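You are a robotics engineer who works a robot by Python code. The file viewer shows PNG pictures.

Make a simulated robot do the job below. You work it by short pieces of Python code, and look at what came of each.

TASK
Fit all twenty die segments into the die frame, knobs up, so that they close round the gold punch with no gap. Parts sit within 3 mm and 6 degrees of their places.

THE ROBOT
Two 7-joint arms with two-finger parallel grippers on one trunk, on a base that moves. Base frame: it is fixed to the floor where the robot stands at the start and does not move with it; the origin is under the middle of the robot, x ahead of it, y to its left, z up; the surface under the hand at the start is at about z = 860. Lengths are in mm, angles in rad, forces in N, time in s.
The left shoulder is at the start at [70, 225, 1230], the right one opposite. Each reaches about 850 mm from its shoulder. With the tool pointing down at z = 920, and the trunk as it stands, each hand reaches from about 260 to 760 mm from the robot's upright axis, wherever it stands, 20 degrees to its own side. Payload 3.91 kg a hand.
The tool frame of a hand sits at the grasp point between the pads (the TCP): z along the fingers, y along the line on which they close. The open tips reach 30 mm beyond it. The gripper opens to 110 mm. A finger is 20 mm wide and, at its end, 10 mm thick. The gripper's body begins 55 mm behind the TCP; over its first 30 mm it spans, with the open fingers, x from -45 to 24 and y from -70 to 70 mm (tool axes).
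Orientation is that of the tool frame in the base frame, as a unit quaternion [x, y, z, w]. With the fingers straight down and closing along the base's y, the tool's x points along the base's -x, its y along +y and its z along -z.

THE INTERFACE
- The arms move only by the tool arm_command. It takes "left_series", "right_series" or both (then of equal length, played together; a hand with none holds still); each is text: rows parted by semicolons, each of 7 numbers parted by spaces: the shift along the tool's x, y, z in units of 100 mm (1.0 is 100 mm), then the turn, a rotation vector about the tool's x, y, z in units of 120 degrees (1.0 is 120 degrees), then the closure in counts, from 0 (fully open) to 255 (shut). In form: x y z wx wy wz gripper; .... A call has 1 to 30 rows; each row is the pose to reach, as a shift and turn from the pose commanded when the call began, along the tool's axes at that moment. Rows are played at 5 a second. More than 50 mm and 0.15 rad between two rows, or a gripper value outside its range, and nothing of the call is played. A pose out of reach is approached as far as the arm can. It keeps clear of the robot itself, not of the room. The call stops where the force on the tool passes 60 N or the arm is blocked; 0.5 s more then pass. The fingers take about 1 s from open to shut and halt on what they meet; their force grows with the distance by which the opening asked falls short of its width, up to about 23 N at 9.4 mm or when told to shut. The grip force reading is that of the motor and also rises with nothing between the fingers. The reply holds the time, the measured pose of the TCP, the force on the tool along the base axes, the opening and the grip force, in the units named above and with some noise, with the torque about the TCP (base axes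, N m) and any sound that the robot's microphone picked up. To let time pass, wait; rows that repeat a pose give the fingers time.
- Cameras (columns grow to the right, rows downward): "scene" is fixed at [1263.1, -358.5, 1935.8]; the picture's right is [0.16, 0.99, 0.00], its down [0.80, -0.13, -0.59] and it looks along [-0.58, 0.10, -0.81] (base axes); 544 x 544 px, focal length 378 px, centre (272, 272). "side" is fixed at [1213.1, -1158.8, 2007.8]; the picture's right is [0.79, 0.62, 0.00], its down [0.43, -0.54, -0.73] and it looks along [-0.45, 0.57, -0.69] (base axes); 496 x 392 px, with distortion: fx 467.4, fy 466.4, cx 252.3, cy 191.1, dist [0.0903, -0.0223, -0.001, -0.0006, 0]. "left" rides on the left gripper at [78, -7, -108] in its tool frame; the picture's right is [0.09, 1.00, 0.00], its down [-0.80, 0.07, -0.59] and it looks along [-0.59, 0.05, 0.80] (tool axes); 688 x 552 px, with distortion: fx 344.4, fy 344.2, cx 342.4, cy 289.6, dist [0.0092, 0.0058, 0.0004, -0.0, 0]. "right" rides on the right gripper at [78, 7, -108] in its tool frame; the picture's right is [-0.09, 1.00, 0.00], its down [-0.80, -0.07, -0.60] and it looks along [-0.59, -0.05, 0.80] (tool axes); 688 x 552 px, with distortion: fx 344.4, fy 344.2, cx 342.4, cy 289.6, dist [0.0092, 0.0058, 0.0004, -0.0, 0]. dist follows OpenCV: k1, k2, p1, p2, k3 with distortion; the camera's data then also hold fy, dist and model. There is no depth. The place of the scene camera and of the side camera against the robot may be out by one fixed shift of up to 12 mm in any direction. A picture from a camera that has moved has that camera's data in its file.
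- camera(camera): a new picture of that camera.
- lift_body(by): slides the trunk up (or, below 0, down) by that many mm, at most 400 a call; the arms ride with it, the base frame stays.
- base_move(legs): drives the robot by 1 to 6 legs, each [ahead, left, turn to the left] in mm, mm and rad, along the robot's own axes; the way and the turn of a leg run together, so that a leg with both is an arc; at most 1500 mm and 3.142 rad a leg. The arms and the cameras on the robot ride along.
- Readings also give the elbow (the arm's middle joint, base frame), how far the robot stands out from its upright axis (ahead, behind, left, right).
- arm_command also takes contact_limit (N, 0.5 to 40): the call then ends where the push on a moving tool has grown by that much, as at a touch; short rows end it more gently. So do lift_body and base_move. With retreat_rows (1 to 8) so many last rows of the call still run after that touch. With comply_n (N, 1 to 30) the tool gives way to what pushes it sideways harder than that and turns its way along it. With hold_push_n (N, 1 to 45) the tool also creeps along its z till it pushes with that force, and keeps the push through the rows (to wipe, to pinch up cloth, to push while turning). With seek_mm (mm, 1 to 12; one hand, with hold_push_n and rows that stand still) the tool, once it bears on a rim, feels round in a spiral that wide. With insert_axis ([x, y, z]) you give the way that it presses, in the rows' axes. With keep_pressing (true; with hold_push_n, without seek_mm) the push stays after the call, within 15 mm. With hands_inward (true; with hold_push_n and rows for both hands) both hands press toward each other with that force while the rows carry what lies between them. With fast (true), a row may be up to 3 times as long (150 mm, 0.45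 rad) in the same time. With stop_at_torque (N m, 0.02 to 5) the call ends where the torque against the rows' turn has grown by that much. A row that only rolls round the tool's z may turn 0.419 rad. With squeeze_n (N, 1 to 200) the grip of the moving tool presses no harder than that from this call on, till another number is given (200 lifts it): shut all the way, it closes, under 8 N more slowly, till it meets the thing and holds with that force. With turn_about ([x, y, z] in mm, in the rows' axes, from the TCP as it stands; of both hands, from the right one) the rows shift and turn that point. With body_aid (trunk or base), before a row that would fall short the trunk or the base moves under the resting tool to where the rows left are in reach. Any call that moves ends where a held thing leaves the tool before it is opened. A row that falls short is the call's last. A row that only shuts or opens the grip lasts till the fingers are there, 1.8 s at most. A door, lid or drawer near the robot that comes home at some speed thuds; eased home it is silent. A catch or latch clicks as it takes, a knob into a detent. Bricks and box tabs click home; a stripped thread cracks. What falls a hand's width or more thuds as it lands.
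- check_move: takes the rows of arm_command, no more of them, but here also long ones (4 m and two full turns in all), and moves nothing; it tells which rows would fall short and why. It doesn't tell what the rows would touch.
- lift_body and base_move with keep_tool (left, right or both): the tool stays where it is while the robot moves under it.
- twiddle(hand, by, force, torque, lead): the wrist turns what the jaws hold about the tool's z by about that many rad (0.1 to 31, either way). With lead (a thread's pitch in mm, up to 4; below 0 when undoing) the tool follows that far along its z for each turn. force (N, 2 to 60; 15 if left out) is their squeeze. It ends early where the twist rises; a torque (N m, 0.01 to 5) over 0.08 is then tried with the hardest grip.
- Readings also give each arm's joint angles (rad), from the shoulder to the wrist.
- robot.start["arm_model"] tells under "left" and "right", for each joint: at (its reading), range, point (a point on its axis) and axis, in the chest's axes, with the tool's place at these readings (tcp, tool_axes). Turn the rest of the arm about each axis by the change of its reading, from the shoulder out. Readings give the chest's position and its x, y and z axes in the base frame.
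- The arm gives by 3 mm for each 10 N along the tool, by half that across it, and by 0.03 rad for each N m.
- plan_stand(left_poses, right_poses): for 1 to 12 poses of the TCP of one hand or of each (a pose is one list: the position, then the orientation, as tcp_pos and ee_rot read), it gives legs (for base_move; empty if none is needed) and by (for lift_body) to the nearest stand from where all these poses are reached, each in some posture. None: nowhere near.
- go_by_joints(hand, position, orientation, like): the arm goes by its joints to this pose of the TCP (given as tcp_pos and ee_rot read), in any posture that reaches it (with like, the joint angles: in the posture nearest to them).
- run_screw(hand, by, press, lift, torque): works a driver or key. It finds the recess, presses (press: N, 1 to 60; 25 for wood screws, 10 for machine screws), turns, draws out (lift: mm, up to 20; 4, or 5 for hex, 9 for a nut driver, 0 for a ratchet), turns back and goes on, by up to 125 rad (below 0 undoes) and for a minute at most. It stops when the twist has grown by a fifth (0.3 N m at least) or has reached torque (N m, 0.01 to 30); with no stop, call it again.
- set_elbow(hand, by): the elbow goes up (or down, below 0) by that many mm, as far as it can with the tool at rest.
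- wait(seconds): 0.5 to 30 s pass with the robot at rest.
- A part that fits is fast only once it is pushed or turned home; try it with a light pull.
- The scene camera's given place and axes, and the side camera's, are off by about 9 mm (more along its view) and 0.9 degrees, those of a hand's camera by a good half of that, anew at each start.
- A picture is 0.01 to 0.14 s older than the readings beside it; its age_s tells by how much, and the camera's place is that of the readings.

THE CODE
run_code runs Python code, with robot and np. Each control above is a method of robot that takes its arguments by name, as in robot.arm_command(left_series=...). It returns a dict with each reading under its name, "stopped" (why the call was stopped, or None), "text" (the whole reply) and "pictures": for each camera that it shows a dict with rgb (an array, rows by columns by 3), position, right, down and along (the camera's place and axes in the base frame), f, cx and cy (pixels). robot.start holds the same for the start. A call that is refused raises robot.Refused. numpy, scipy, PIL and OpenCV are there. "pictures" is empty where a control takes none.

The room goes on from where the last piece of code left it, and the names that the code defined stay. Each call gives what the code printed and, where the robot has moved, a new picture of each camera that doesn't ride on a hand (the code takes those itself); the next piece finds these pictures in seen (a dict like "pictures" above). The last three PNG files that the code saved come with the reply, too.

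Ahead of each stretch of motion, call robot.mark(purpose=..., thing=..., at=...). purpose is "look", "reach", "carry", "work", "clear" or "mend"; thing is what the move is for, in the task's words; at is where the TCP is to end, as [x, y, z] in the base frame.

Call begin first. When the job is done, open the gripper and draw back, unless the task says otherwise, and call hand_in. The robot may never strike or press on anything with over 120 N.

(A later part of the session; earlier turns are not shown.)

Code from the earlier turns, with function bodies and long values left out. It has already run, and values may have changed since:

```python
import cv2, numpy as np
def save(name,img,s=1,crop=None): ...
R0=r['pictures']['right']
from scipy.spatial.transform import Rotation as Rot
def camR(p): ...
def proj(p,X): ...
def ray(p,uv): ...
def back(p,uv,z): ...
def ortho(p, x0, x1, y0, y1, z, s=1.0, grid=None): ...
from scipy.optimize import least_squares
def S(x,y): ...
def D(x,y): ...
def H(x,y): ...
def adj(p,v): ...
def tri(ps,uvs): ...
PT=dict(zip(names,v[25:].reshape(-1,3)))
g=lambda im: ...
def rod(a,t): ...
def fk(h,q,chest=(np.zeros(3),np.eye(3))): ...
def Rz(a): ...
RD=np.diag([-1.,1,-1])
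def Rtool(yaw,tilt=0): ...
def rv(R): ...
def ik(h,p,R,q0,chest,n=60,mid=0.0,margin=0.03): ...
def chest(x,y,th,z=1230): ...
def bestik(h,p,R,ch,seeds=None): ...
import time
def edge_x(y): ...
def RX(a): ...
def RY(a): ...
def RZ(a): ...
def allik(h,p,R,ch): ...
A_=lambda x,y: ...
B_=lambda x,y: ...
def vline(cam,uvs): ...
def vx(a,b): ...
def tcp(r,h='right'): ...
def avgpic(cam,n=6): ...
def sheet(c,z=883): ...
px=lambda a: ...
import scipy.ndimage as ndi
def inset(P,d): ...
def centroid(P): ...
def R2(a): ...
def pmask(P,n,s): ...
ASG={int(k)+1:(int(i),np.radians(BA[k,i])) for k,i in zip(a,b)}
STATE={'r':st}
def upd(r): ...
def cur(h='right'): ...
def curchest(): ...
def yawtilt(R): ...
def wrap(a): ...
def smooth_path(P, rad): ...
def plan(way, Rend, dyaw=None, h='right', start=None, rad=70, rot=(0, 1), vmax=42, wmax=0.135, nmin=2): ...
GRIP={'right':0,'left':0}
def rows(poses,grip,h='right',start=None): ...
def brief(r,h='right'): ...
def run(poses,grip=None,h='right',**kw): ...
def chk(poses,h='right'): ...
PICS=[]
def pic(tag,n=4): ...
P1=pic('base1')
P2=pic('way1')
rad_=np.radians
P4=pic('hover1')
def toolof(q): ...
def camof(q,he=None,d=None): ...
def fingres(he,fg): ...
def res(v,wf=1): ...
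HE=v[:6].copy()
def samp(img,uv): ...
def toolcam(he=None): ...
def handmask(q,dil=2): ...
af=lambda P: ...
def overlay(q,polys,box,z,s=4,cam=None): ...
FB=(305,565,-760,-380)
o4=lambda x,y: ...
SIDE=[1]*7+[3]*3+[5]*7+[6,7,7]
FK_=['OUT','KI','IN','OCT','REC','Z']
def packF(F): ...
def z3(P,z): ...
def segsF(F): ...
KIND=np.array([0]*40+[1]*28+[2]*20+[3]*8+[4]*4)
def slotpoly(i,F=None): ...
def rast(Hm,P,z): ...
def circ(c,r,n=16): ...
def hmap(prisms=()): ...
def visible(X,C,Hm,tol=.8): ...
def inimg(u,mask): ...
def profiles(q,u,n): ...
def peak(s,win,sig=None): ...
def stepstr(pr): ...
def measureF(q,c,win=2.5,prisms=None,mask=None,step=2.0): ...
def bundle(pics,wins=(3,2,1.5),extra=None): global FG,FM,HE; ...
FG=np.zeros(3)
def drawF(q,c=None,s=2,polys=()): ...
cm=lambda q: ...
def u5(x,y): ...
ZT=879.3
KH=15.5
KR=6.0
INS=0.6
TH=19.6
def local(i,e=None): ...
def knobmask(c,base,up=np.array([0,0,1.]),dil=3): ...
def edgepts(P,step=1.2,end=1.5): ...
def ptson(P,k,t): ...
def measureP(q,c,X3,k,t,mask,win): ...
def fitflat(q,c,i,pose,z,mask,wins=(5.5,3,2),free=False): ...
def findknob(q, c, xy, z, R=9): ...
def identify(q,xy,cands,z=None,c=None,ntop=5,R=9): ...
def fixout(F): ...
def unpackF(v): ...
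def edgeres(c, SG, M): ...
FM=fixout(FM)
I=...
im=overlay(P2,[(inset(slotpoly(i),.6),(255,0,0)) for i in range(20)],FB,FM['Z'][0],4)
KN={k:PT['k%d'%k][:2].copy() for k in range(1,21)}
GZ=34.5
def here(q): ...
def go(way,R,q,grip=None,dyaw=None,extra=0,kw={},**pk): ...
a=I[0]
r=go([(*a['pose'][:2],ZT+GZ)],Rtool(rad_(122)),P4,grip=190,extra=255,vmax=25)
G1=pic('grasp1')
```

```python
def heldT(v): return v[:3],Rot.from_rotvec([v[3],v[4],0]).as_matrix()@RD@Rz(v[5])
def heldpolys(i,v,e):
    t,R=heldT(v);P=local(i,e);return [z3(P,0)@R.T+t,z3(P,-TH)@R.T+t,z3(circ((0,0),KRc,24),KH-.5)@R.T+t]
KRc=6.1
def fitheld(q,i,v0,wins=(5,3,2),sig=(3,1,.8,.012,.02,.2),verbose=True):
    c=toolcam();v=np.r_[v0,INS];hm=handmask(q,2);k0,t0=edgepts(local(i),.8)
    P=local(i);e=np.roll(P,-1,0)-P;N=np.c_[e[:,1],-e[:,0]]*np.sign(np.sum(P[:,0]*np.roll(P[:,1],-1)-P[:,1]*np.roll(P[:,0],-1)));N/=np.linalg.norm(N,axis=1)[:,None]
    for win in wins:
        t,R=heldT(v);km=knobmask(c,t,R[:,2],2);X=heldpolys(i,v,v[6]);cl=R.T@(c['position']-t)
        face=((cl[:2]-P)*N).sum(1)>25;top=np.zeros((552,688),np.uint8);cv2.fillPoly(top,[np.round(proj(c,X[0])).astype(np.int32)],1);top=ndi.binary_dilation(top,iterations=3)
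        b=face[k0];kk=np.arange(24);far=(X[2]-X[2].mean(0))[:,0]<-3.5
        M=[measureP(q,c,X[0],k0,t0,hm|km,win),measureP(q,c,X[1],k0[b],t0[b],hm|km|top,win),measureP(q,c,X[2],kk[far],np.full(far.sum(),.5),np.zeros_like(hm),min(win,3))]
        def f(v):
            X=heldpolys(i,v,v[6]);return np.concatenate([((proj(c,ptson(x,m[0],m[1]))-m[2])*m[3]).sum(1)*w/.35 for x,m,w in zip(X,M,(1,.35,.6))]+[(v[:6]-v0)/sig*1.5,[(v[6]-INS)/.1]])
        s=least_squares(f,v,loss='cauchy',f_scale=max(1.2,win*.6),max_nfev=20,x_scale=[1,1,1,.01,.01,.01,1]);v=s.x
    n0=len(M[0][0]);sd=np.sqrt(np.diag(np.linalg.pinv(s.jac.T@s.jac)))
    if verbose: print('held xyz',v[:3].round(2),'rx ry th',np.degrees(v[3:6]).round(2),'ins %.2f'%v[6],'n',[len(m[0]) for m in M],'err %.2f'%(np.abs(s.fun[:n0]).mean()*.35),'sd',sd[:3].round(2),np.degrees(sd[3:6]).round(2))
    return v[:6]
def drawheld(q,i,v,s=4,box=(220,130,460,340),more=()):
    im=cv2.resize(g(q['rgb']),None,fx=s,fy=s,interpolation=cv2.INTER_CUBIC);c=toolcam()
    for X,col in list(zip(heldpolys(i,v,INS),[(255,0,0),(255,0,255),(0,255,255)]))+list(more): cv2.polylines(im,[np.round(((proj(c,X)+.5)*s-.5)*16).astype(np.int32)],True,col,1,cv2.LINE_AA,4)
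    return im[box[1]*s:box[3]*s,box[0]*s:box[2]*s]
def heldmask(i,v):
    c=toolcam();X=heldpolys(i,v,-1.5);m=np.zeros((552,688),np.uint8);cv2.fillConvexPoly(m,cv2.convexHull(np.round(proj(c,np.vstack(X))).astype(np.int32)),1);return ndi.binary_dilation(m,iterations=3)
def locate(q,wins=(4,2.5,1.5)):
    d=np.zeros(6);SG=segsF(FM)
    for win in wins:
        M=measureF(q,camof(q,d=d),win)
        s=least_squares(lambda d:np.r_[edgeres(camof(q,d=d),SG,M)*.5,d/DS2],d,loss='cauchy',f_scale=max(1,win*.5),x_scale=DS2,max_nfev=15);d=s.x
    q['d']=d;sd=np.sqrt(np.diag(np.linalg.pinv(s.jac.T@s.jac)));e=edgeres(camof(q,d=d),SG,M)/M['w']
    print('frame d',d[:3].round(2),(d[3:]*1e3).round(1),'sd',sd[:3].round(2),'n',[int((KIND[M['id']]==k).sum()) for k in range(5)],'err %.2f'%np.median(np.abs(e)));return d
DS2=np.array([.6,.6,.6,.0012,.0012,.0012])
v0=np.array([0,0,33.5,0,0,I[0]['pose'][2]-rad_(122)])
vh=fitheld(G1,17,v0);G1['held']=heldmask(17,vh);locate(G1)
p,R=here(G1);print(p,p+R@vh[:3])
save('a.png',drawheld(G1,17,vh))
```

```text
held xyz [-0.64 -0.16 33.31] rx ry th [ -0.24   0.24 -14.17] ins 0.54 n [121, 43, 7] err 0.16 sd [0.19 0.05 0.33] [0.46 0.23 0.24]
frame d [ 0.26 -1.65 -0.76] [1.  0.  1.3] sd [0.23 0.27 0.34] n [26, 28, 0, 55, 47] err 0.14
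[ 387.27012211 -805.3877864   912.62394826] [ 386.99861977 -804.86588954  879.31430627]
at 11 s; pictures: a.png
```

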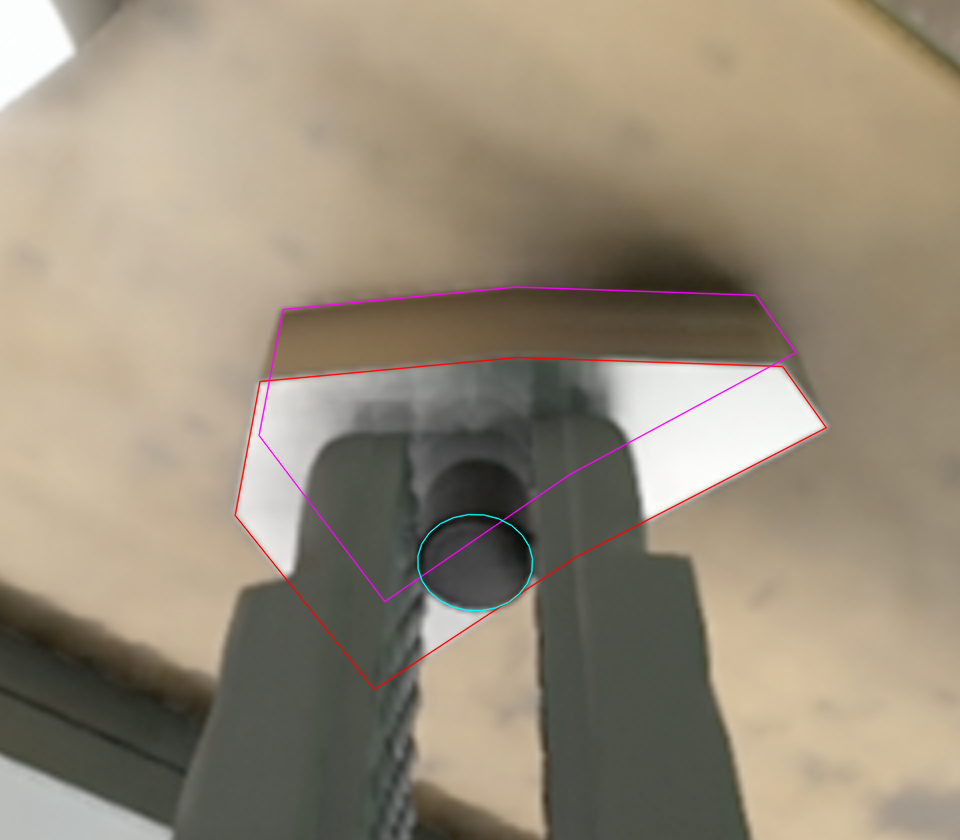

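```python
def toolfor(i,v,zb,off=(0,0,0),level=1.0):
    vv=np.array(v);t,Rh=heldT(vv);vv[3:5]*=level;R=Rz(off[2])@heldT(vv)[1].T
    return np.r_[centroid(slotpoly(i))+off[:2],zb+TH]-R@t,R
ZH=898.5
pt,Rt=toolfor(17,vh,ZH,level=0);p,R=here(G1)
robot.mark(purpose='carry',thing='die segment',at=toolfor(17,vh,FM['Z'][0])[0].round(1).tolist())
r=go([p+[0,0,70],[*pt[:2],p[2]+70],pt],Rt,G1,rot=(.15,.9),rad=45)
H1=pic('slot17');vh=fitheld(H1,17,vh);H1['held']=heldmask(17,vh);locate(H1)
def piecew(q,v):
    p,R=here(q);t,Rh=heldT(v);return p+R@t,R@Rh
def report(q,i,v):
    P,Rw=piecew(q,v);B=P-TH*Rw[:,2];c=centroid(slotpoly(i));print('off top',(P[:2]-c).round(2),'bottom',(B[:2]-c).round(2),'zb %.2f'%B[2],'rot',np.degrees(rv(Rw)).round(2));return B[:2]-c,B[2],rv(Rw)
report(H1,17,vh)
save('a.png',drawheld(H1,17,vh));save('b.png',drawF(H1)[:760])
```

```text
t 15.2 stop None p [ 455.3 -696.9  951.2] yaw 14.3 tilt -0.1 F [0.8, 0.2, -3.6] gap 12.3 23.2 q [-0.31  1.92 -0.17  1.42 -1.11  0.41  1.29] el [ 199. -586. 1322.]
held xyz [-0.27 -0.17 32.95] rx ry th [ -2.96  -0.02 -12.78] ins 0.60 n [125, 59, 7] err 0.34 sd [0.22 0.05 0.38] [0.66 0.23 0.33]
frame d [-0.24 -0.76  0.1 ] [ 1.6 -1.1  0.1] sd [0.07 0.05 0.11] n [256, 217, 130, 86, 78] err 0.10
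off top [0.63 0.84] bottom [0.4  1.88] zb 898.84 rot [3.06 0.64 1.36]
at 15 s; pictures: scene, side, a.png, b.png
```

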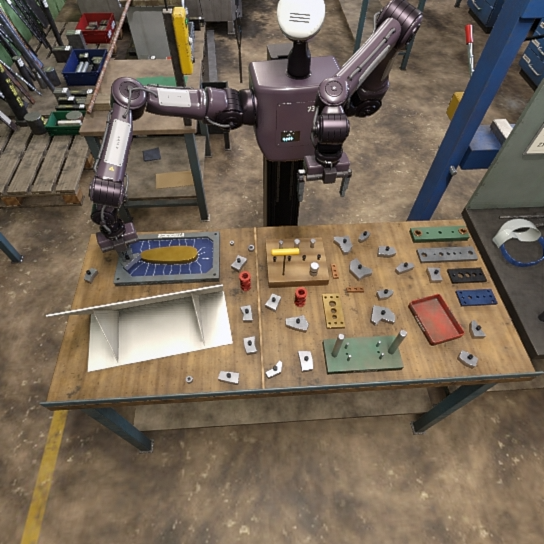

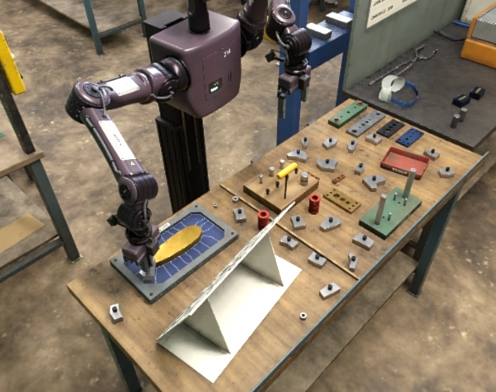

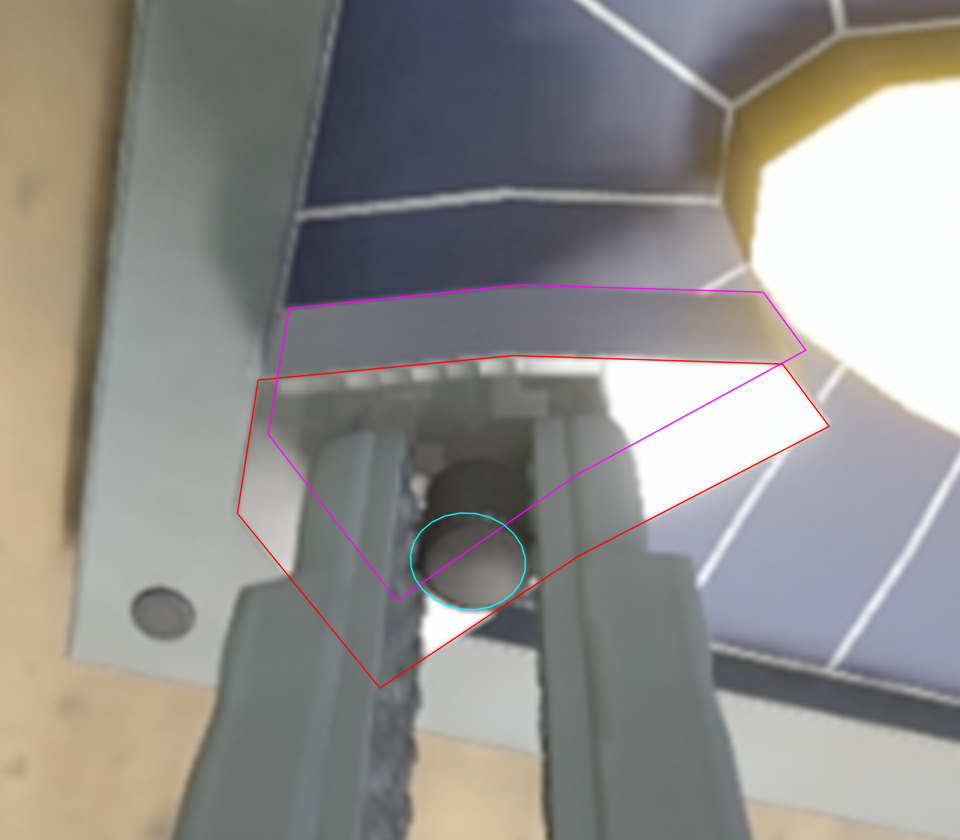

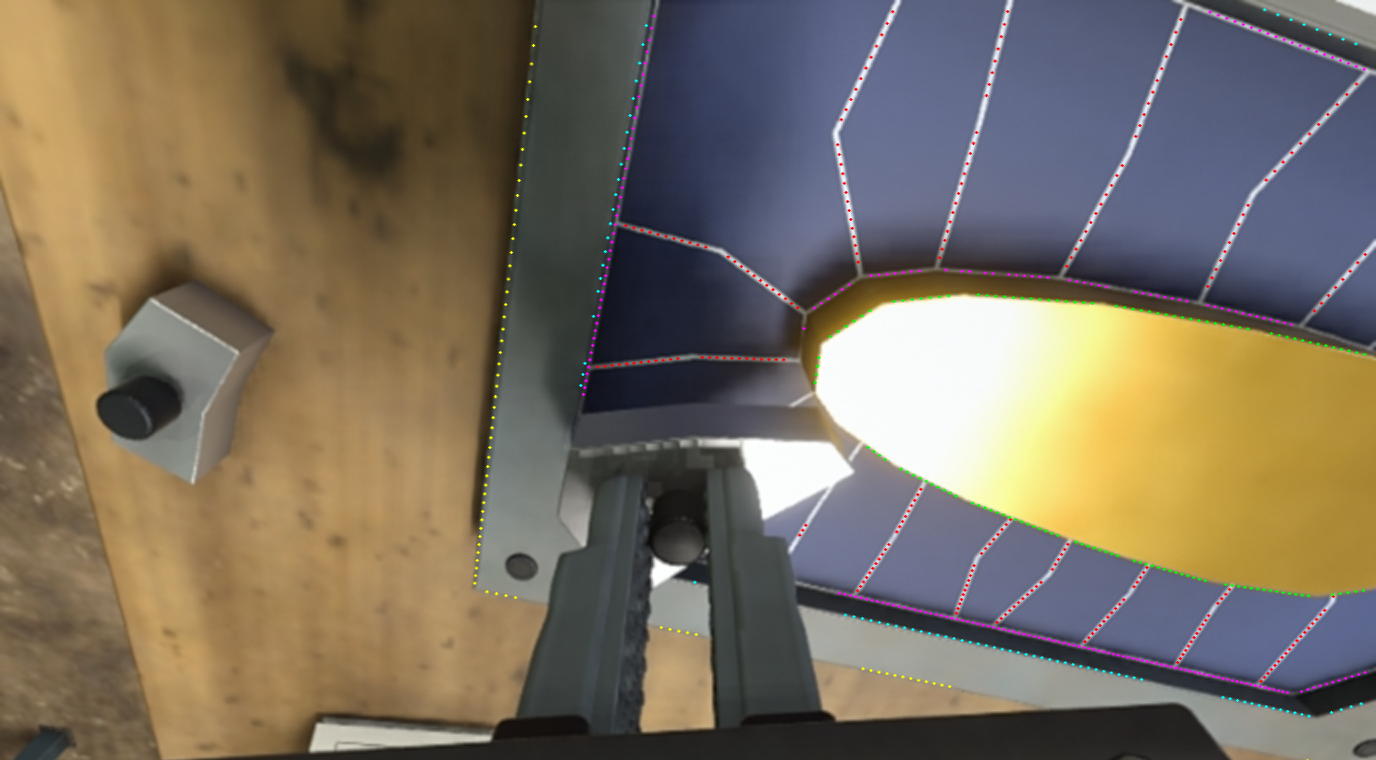

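```python
vg=fitheld(G1,17,v0,sig=(3,1,.8,.003,.004,.2))
v2=fitheld(H1,17,vg,wins=(2,1.5),sig=(.3,.1,.15,.001,.003,.02))
report(H1,17,vg);report(H1,17,v2)
cr=lambda q:cv2.resize(g(q['rgb'])[200:300,270:440],None,fx=8,fy=8,interpolation=cv2.INTER_CUBIC)
save('a.png',np.vstack([cr(G1),cr(H1)]));save('b.png',drawheld(H1,17,vg,8,(270,190,440,310)))
```

```text
held xyz [-0.6  -0.15 33.22] rx ry th [ -0.02   0.09 -14.29] ins 0.56 n [121, 43, 7] err 0.16 sd [0.19 0.04 0.32] [0.12 0.16 0.09]
held xyz [-0.54 -0.2  33.19] rx ry th [ -0.02   0.09 -14.13] ins 0.43 n [122, 58, 7] err 0.38 sd [0.07 0.05 0.1 ] [0.04 0.1  0.08]
off top [0.95 0.94] bottom [0.92 1.  ] zb 898.55 rot [ 0.17  0.06 -0.16]
off top [0.9  0.87] bottom [0.88 0.93] zb 898.58 rot [0.17 0.06 0.01]
at 15 s; pictures: a.png, b.png
```

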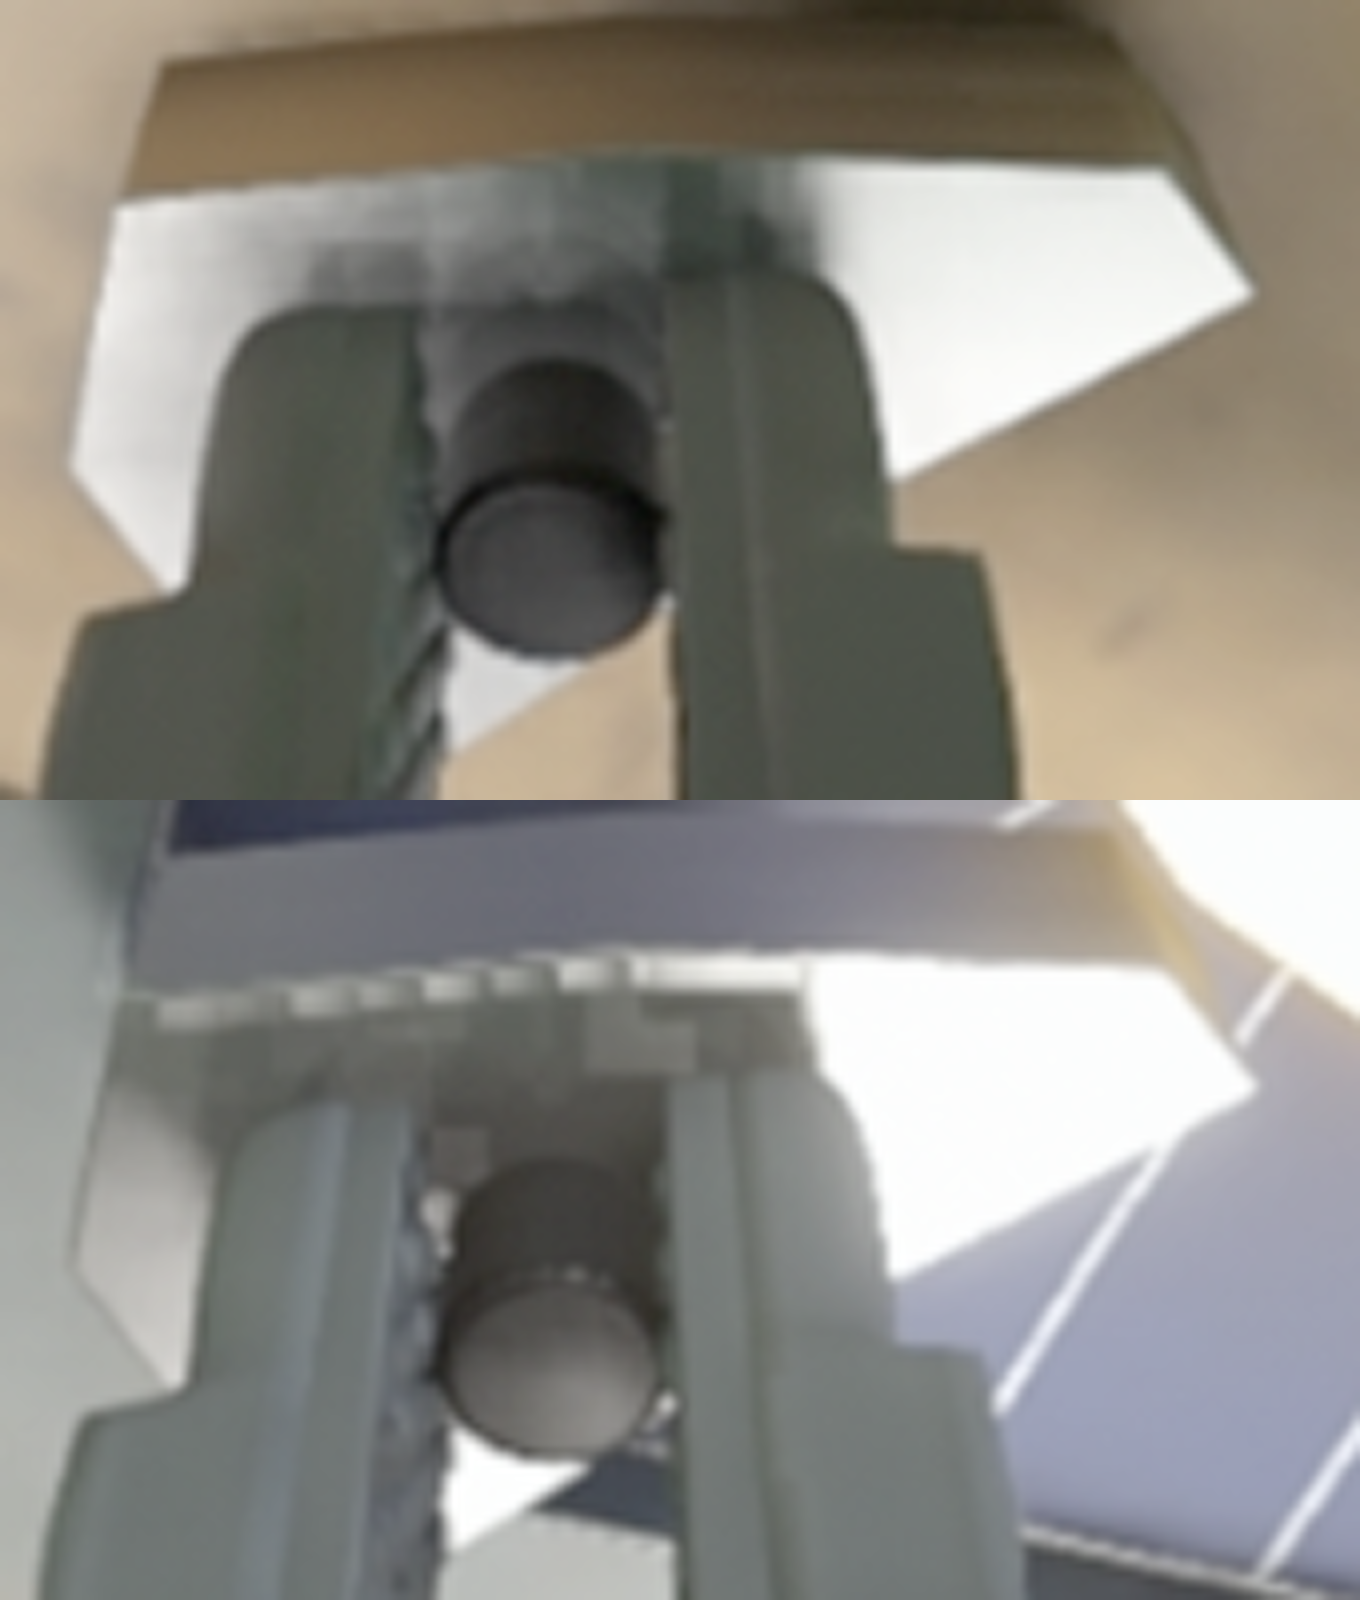

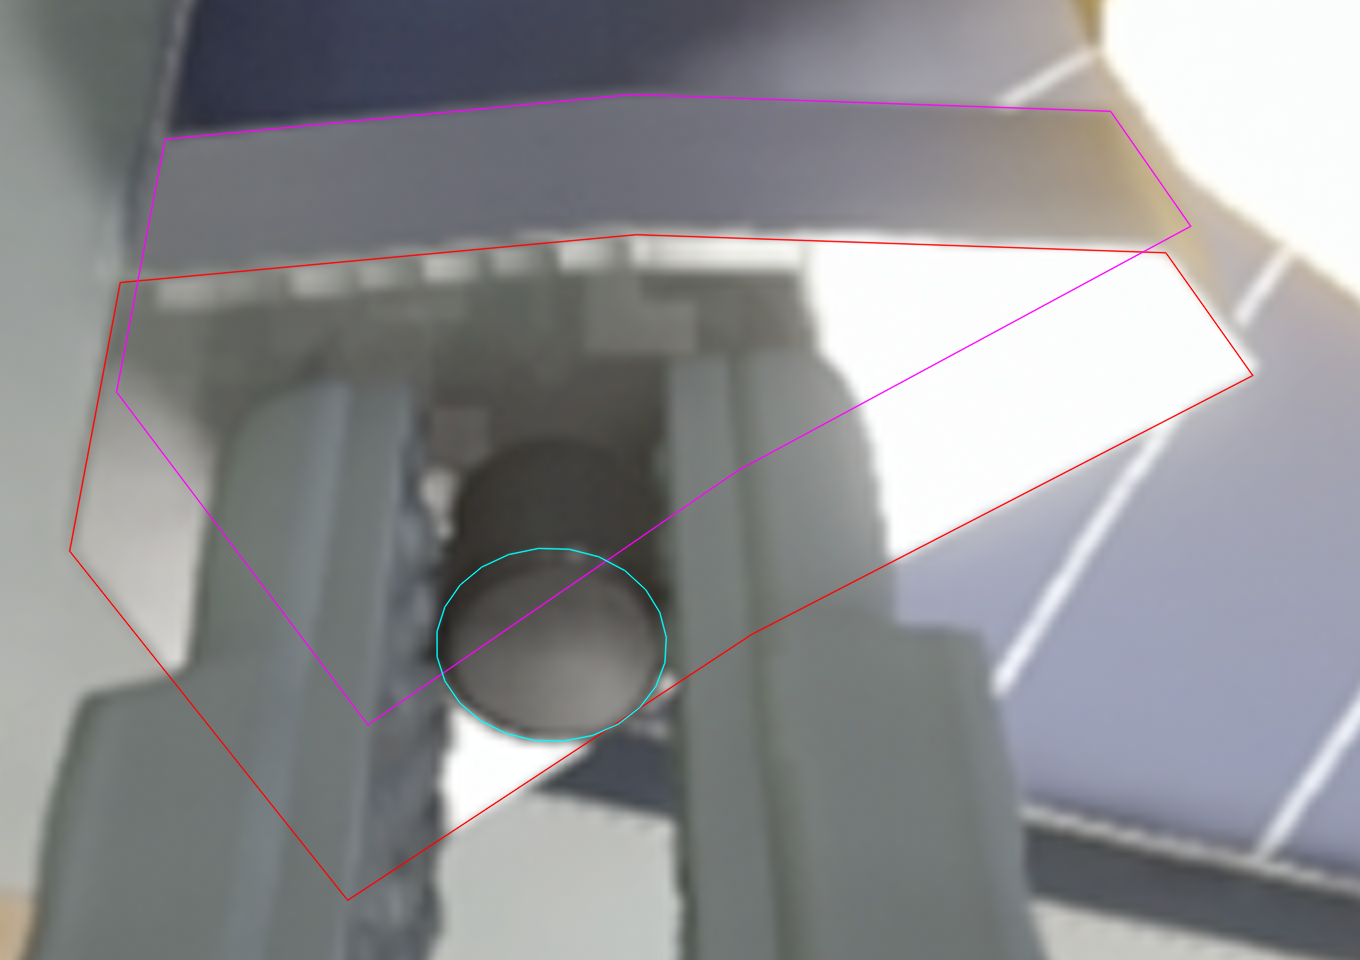

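```python
def lower(q,i,v,off=(0,0,0),zs=None,lim=7):
    zf=FM['Z'][0];P,Rw=piecew(q,v);zb=P[2]-TH
    if zs is None: zs=[min(zb-1.5,896.5),894,890,885,880,875.5,zf+2,zf+.3,zf-.8]
    ps=[toolfor(i,v,z,off,level=1) for z in zs]
    r=upd(robot.arm_command(right_series=rows(ps,255,start=here(q)),contact_limit=lim));brief(r);return r
r=lower(H1,17,vg);print(r['text'][:300])
D1=pic('down17');D1['held']=heldmask(17,vg);locate(D1);v2=fitheld(D1,17,vg,wins=(2,1.5),sig=(.3,.1,.15,.001,.003,.02));report(D1,17,vg)
save('a.png',drawheld(D1,17,vg,5))
```

```text
t 17.2 stop None p [ 455.4 -698.2  923.5] yaw 14.3 tilt -0.0 F [-0.1, -0.7, -1.5] gap 12.3 23.2 q [-0.42  1.9  -0.12  1.4  -1.06  0.39  1.3 ] el [ 204. -590. 1307.]
time: 17.2
left_tcp_pos: [522.8, -90.7, 1201.2]
left_ee_rot: [0.0, 1.0, 0.0, -0.001]
left_ft_force: [-0.3, -0.1, -0.9]
left_wrist_torque: [-0.03, -0.02, 0.02]
left_finger_gap: 109.9
left_gripper_force: 0.1
left_joint angles: [2.749, 0.009, -2.309, 1.665, -0.707, 1.11, -3.004]
left_elbow: [273.9, 132
frame d [-1.83 -0.    0.03] [-0.2  1.6  0.3] sd [0.06 0.04 0.1 ] n [201, 144, 111, 40, 58] err 0.14
held xyz [-1.59 -0.19 35.2 ] rx ry th [ -0.02   2.04 -14.01] ins 0.11 n [121, 64, 7] err 0.33 sd [0.35 0.06 0.61] [0.04 0.24 0.1 ]
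off top [0.34 0.14] bottom [0.29 0.21] zb 870.92 rot [ 0.19  0.14 -0.06]
at 17 s; pictures: scene, side, a.png
```

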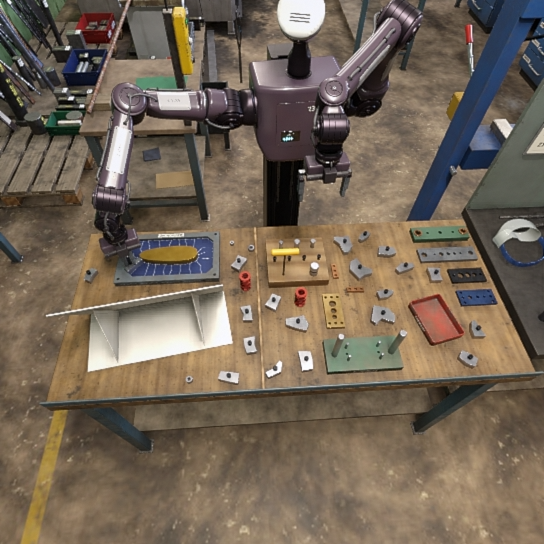

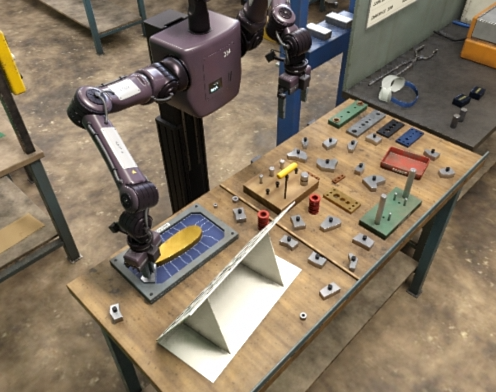

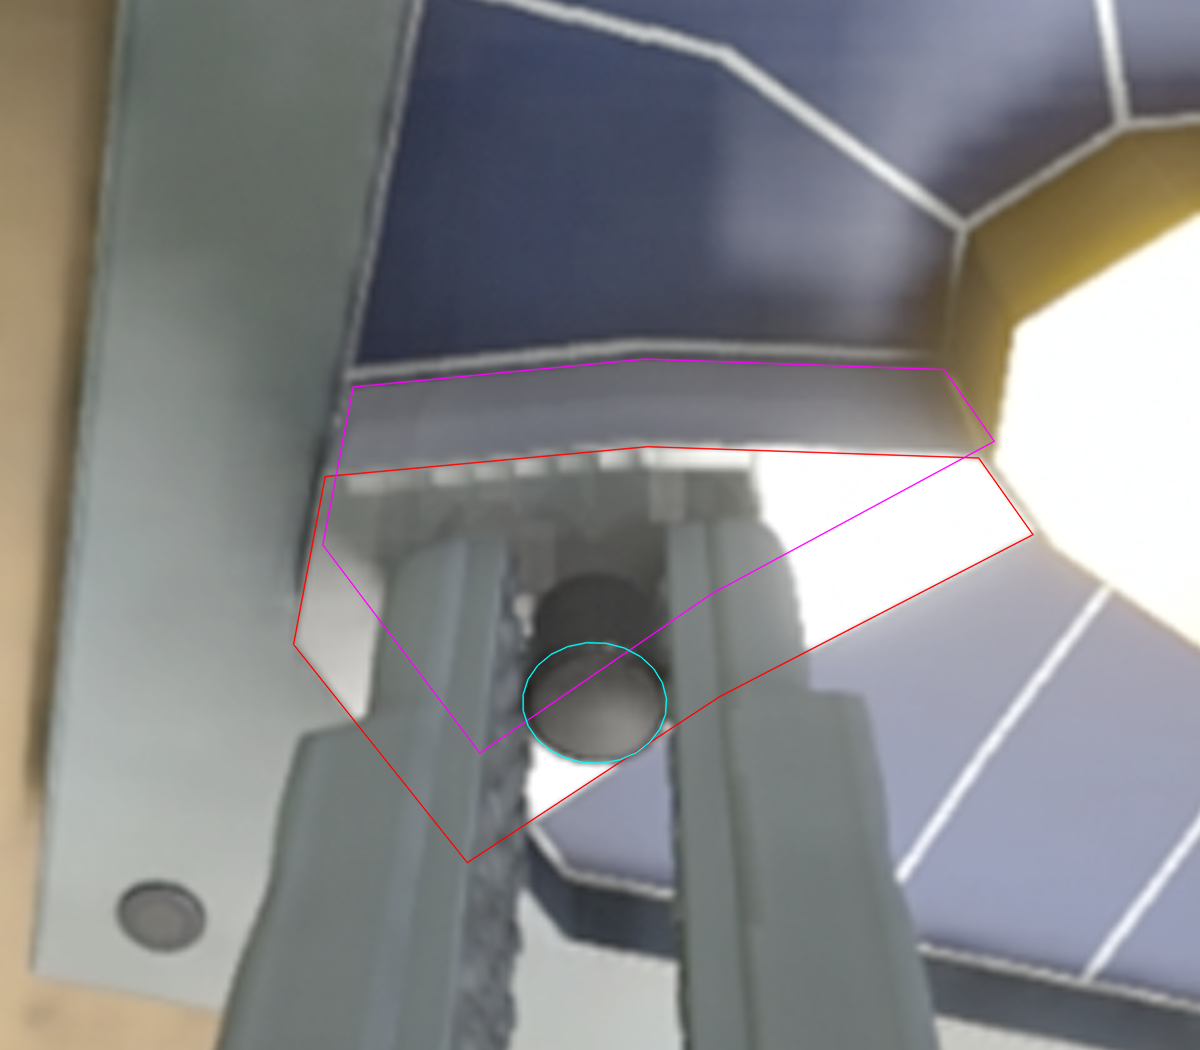

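```python
def rob(r,c): return np.sign(r)*c*np.sqrt(np.log1p((r/c)**2))
def locate(q,wins=(4,2.5,1.5),verbose=True):
    d=np.zeros(6);SG=segsF(FM)
    for win in wins:
        M=measureF(q,camof(q,d=d),win)
        if len(M['id'])<40: q['d']=np.zeros(6);return None
        s=least_squares(lambda d:np.r_[rob(edgeres(camof(q,d=d),SG,M)*.5,max(1,win*.5)),d/DS2*1.5],d,x_scale=DS2,max_nfev=15);d=s.x
    q['d']=d;sd=np.sqrt(np.diag(np.linalg.pinv(s.jac.T@s.jac)));e=edgeres(camof(q,d=d),SG,M)/M['w']
    if verbose: print('frame d',d[:3].round(2),(d[3:]*1e3).round(1),'sd',sd[:3].round(2),'n',[int((KIND[M['id']]==k).sum()) for k in range(5)],'err %.2f'%np.median(np.abs(e)))
    return d
def fitheld(q,i,v0,wins=(5,3,2),sig=(3,1,.8,.003,.004,.2),verbose=True):
    c=toolcam();v=np.r_[v0,INS];hm=handmask(q,2);k0,t0=edgepts(local(i),.8)
    P=local(i);e=np.roll(P,-1,0)-P;N=np.c_[e[:,1],-e[:,0]]*np.sign(np.sum(P[:,0]*np.roll(P[:,1],-1)-P[:,1]*np.roll(P[:,0],-1)));N/=np.linalg.norm(N,axis=1)[:,None]
    for win in wins:
        t,R=heldT(v);km=knobmask(c,t,R[:,2],2);X=heldpolys(i,v,v[6]);cl=R.T@(c['position']-t)
        face=((cl[:2]-P)*N).sum(1)>25;top=np.zeros((552,688),np.uint8);cv2.fillPoly(top,[np.round(proj(c,X[0])).astype(np.int32)],1);top=ndi.binary_dilation(top,iterations=3)
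        b=face[k0];kk=np.arange(24);far=(X[2]-X[2].mean(0))[:,0]<-3.5
        M=[measureP(q,c,X[0],k0,t0,hm|km,win),measureP(q,c,X[1],k0[b],t0[b],hm|km|top,win),measureP(q,c,X[2],kk[far],np.full(far.sum(),.5),np.zeros_like(hm),min(win,3))]
        def f(v):
            X=heldpolys(i,v,v[6]);return np.concatenate([rob(((proj(c,ptson(x,m[0],m[1]))-m[2])*m[3]).sum(1)/.35,max(1.2,win*.6))*w for x,m,w in zip(X,M,(1,.35,.8))]+[(v[:6]-v0)/sig*2.5,[(v[6]-INS)/.05]])
        s=least_squares(f,v,max_nfev=20,x_scale=[1,1,1,.01,.01,.01,1]);v=s.x
    n0=len(M[0][0]);sd=np.sqrt(np.diag(np.linalg.pinv(s.jac.T@s.jac)))
    if verbose: print('held xyz',v[:3].round(2),'rx ry th',np.degrees(v[3:6]).round(2),'ins %.2f'%v[6],'n',[len(m[0]) for m in M],'err %.2f'%(np.abs(s.fun[:n0]).mean()*.35),'sd',sd[:3].round(2),np.degrees(sd[3:6]).round(2))
    return v[:6]
def bundle(pics,wins=(1.5,1.5)):
    global FM,HE,FG
    for win in wins:
        Ms=[measureF(q,camof(q,d=q.get('d')),win) for q in pics];f0=packF(FM);nF=len(f0);n=len(pics)
        def one(k,he,SG,dd): return rob(edgeres(camof(pics[k],he,dd),SG,Ms[k])*.5,1.)
        def pri(v): return np.r_[(v[9:9+nF]-f0)/1,(v[9+nF:].reshape(n,6)/DS2).ravel()*1.5,v[:6]/[4,4,4,.008,.008,.008],rob(fingres(v[:6],v[6:9]),2)]
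        def res(v):
            SG=segsF(unpackF(v[9:9+nF].copy()));return np.concatenate([one(k,v[:6],SG,v[9+nF+6*k:15+nF+6*k]) for k in range(n)]+[pri(v)])
        v=np.r_[HE,FG,f0,np.ravel([q.get('d',np.zeros(6)) for q in pics])];o=np.r_[0,np.cumsum([len(M['id']) for M in Ms])]
        for it in range(4):
            r0=res(v);J=np.zeros((len(r0),len(v)))
            for j in range(9+nF):
                w=v.copy();w[j]+=1e-5;J[:,j]=(res(w)-r0)/1e-5
            for j in range(6):
                w=v.copy();w[9+nF+j::6]+=1e-5;dr=(res(w)-r0)/1e-5
                for k in range(n): J[o[k]:o[k+1],9+nF+6*k+j]=dr[o[k]:o[k+1]];J[o[-1]+nF+6*k+j,9+nF+6*k+j]=1.5/DS2[j]
            A=J.T@J;v=v-np.linalg.solve(A,J.T@r0)
        HE=v[:6].copy();FG=v[6:9].copy();FM=unpackF(v[9:9+nF].copy())
        for q,d in zip(pics,v[9+nF:].reshape(n,6)):q['d']=d.copy()
    sd=np.sqrt(np.diag(np.linalg.inv(A)));print('HE',HE.round(4),sd[:6].round(4),'FG',FG.round(2),'Z',FM['Z'].round(2))
    for q,M in zip(pics,Ms):
        e=edgeres(camof(q,d=q['d']),segsF(FM),M)/M['w'];print(q['tag'],q['d'][:3].round(2),(q['d'][3:]*1e3).round(1),[(int((KIND[M['id']]==k).sum()),round(float(np.median(np.abs(e[KIND[M['id']]==k]))),2)) for k in range(5)])
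PLACED={}
def placedpoly(i,e=None): o=PLACED[i];return local(i,e)@R2(o[2]).T+centroid(slotpoly(i))+o[:2]
def prisms(): zt=FM['Z'][0]+TH;return [(placedpoly(i,-.6),zt+.5) for i in PLACED]+[(circ(centroid(slotpoly(i)),7.5),zt+KH+1) for i in PLACED]
def pic(tag,n=4):
    q=avgpic('right',n);q['tag']=tag;q['read']={k:v for k,v in STATE['r'].items() if k not in('pictures','arm_model')};q['prisms']=prisms();PICS.append(q);return q
def checkplaced(q,ids,store=True,dz=0):
    c=cm(q);zt=FM['Z'][0]+TH+dz;m=handmask(q,3)|(q['held'] if 'held' in q else False)
    for j in PLACED: m=m|knobmask(c,np.r_[centroid(slotpoly(j))+PLACED[j][:2],zt],dil=2)
    for i in ids:
        c0=centroid(slotpoly(i));v,err,fr=fitflat(q,c,i,np.r_[c0+PLACED[i][:2],PLACED[i][2]],zt,m,(2,1.5,1.2))
        print('placed',i,'off',(v[:2]-c0).round(2),'turn %.2f err %.2f vis %.2f'%(np.degrees(v[2]),err,fr))
        if store and fr>.5 and err<.45: PLACED[i]=np.r_[v[:2]-c0,v[2]]
def showplaced(q,i,w=55,s=7):
    c0=centroid(slotpoly(i));return overlay(q,[(local(j)+centroid(slotpoly(j)),(255,0,0)) for j in PLACED],(c0[0]-w,c0[0]+w+.01,c0[1]-w,c0[1]+w+.01),FM['Z'][0]+TH,s)
def release(q,i,up=34,open_=212):
    p,R=here(q);robot.mark(purpose='clear',thing='die segment',at=(p+[0,0,up]).round(1).tolist())
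    ps=[(p,R)]+[(p+[0,0,z],R) for z in (5,17,29,up)]
    r=upd(robot.arm_command(right_series=rows(ps,open_,start=(p,R))));GRIP['right']=open_;brief(r);PLACED[i]=np.zeros(3)
    q2=pic('after%d'%i);locate(q2);checkplaced(q2,[i]);return q2
A1=release(D1,17)
save('a.png',np.hstack([showplaced(A1,17),cv2.resize(g(A1['rgb'][110:330,230:450]),(770,770),interpolation=cv2.INTER_CUBIC)]))
```

```text
t 19.2 stop None p [ 454.5 -697.9  956.9] yaw 14.3 tilt 0.3 F [0.5, -0.4, -0.6] gap 18.4 0.1 q [-0.3   1.93 -0.18  1.42 -1.13  0.4   1.28] el [ 200. -590. 1323.]
frame d [-0.97 -0.4  -0.31] [-0.5 -0.  -0.5] sd [0.06 0.04 0.09] n [246, 225, 140, 100, 81] err 0.12
placed 17 off [0.92 0.29] turn 0.18 err 0.14 vis 0.74
at 19 s; pictures: scene, side, a.png
```

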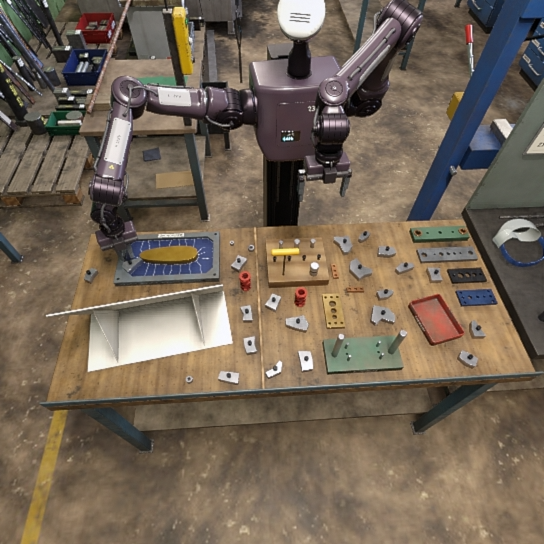

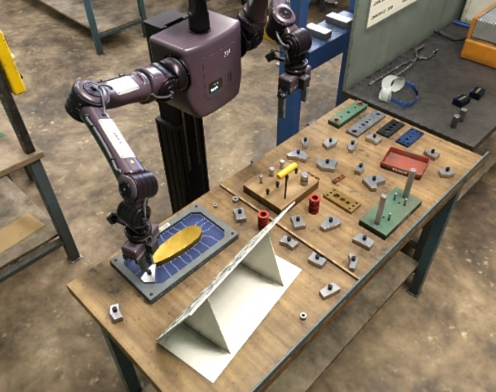

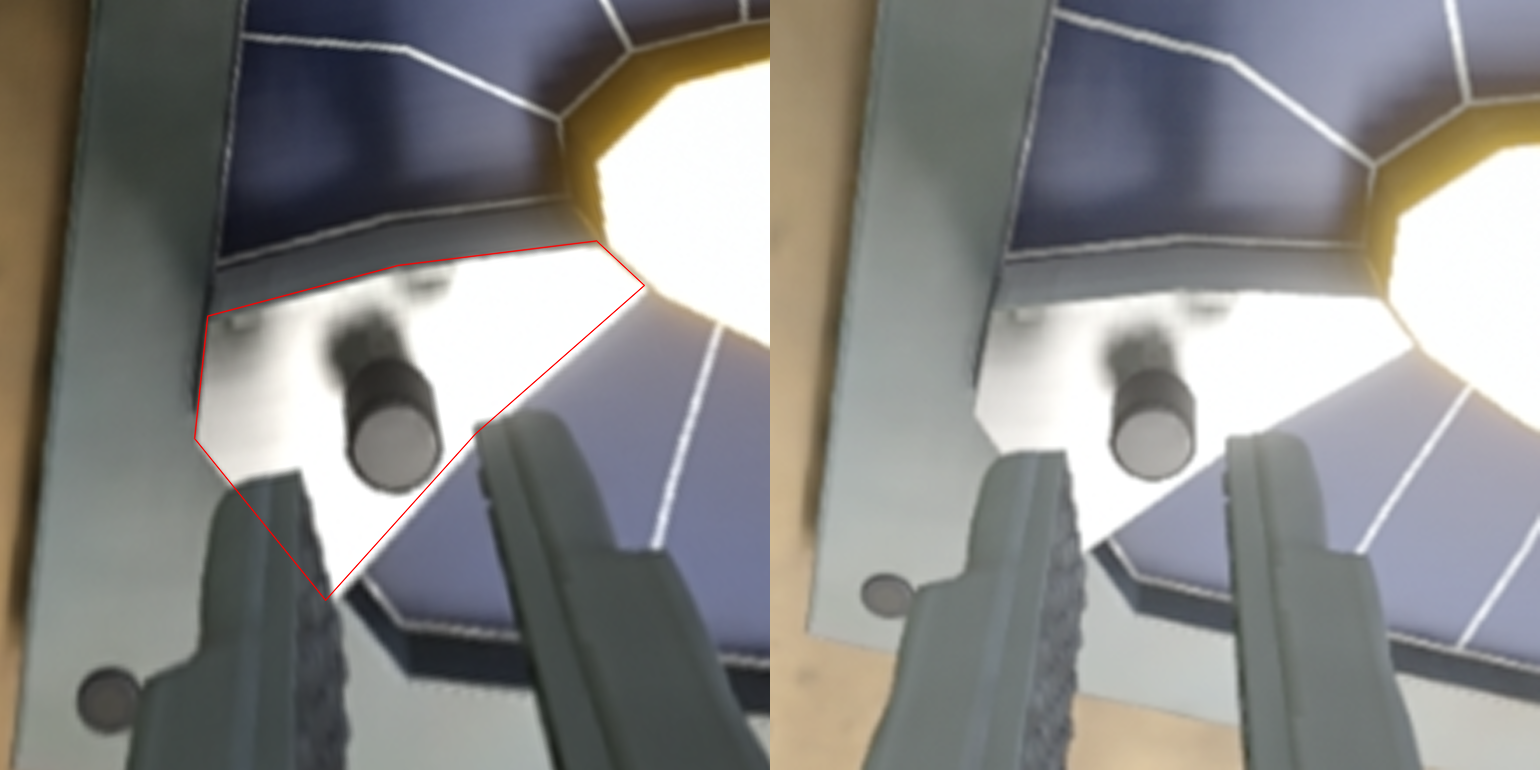

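```python
t=time.time();bundle(PICS);print(time.time()-t)
def multifit(qs,i,pose,z,knobs=(),verbose=True):
    v=np.r_[pose,INS,z];k0,t0=edgepts(local(i));mk=lambda v:z3(local(i,v[3])@R2(v[2]).T+v[:2],v[4]);cs=[cm(q) for q in qs]
    for win in (4,2.5,1.5,1.5):
        Ms=[]
        for q,c in zip(qs,cs):
            m=handmask(q,3)|knobmask(c,np.r_[v[:2],v[4]])|(q['held'] if 'held' in q else False);Ms.append(measureP(q,c,mk(v),k0,t0,m,win))
        f=lambda v:np.concatenate([rob(((proj(c,ptson(mk(v),M[0],M[1]))-M[2])*M[3]).sum(1),win/4) for c,M in zip(cs,Ms) if len(M[0])])
        s=least_squares(f,v);v=s.x
    if verbose: print(i,'xy',v[:2].round(2),'th %.2f inset %.2f z %.2f'%(np.degrees(v[2]),v[3],v[4]),[len(M[0]) for M in Ms],'err %.2f'%np.abs(s.fun).mean())
    return v
v2_=multifit([P4,H1,D1,A1],4,np.r_[KN[2],ASG[2][1]],ZT)
v3_=multifit([R0,P1,P2],14,np.r_[KN[3],ASG[3][1]],ZT)
for q in (H1,D1,A1): multifit([P4,q],4,v2_[:3],ZT)
for q in (P4,H1,D1,A1):
    c=cm(q);print(q['tag'],fitflat(q,c,4,v2_[:3],v2_[4],handmask(q,3)|knobmask(c,np.r_[v2_[:2],v2_[4]]),(2,1.5),True))
save('a.png',np.hstack([overlay(q,[(local(4)@R2(v2_[2]).T+v2_[:2],(255,0,0))],(v2_[0]-35,v2_[0]+35.01,v2_[1]-35,v2_[1]+35.01),v2_[4],7) for q in (P4,H1,D1)]))
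```

```text
HE [0.8934 1.8623 3.2948 0.0017 0.0058 0.0011] [0.1982 0.1354 0.4517 0.0005 0.0005 0.0008] FG [-0.58  0.81  0.18] Z [870.7  881.85 894.37   0.22   0.64]
start [ 0.22  0.29 -0.48] [-0.5  0.4  0.7] [(439, 0.06), (297, 0.17), (183, 0.14), (236, 0.25), (282, 0.18)]
base1 [ 0.11 -0.11 -0.38] [ 0.8 -0.3 -0.8] [(274, 0.05), (175, 0.17), (109, 0.15), (151, 0.1), (184, 0.28)]
way1 [ 0.53 -0.06 -0.18] [ 0.7 -0.3 -0.8] [(410, 0.04), (387, 0.12), (183, 0.08), (215, 0.13), (239, 0.21)]
way2 [-0.16  0.87  1.55] [ 0.3 -0.3  2. ] [(218, 0.05), (159, 0.11), (86, 0.12), (123, 0.22), (174, 0.29)]
hover1 [0.45 0.14 0.19] [-0.1 -0.3  0. ] [(107, 0.04), (75, 0.11), (3, 0.35), (78, 0.11), (125, 0.09)]
grasp1 [ 0.13 -0.8  -0.65] [0.2 0.1 0. ] [(26, 0.14), (28, 0.09), (0, nan), (55, 0.12), (48, 0.2)]
slot17 [ 0.42 -0.43  0.14] [ 0.9 -0.8 -0.1] [(258, 0.04), (219, 0.08), (130, 0.11), (86, 0.1), (79, 0.28)]
down17 [-1.16  0.34  0.01] [-0.5  1.3 -0. ] [(201, 0.05), (145, 0.12), (110, 0.11), (39, 0.08), (59, 0.28)]
after17 [-0.33 -0.11 -0.33] [-0.8  0.2 -0.8] [(246, 0.03), (228, 0.08), (140, 0.14), (99, 0.08), (82, 0.3)]
16.452399253845215
4 xy [ 467.44 -832.64] th 156.83 inset 0.18 z 877.59 [93, 87, 85, 88] err 0.24
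14 xy [ 498.43 -337.02] th 150.39 inset 0.21 z 878.73 [131, 131, 117] err 0.13
4 xy [ 467.44 -832.67] th 156.85 inset 0.19 z 877.64 [93, 87] err 0.22
4 xy [ 467.48 -832.67] th 156.88 inset 0.21 z 877.53 [93, 85] err 0.23
4 xy [ 467.47 -832.64] th 156.83 inset 0.18 z 877.52 [93, 88] err 0.22
hover1 (array([ 467.56010757, -832.78481454,    2.74155149,    0.27818853]), np.float64(0.23941723243082064), np.float64(0.93))
slot17 (array([ 467.61479787, -832.78655992,    2.73904231,    0.17514583]), np.float64(0.3312112353332979), np.float64(0.88))
down17 (array([ 467.74525486, -832.72999394,    2.74167442,    0.25299594]), np.float64(0.38025006280958196), np.float64(0.85))
after17 (array([ 467.58749489, -832.65333155,    2.73938765,    0.18210673]), np.float64(0.31476061282022755), np.float64(0.87))
at 19 s; pictures: a.png
```

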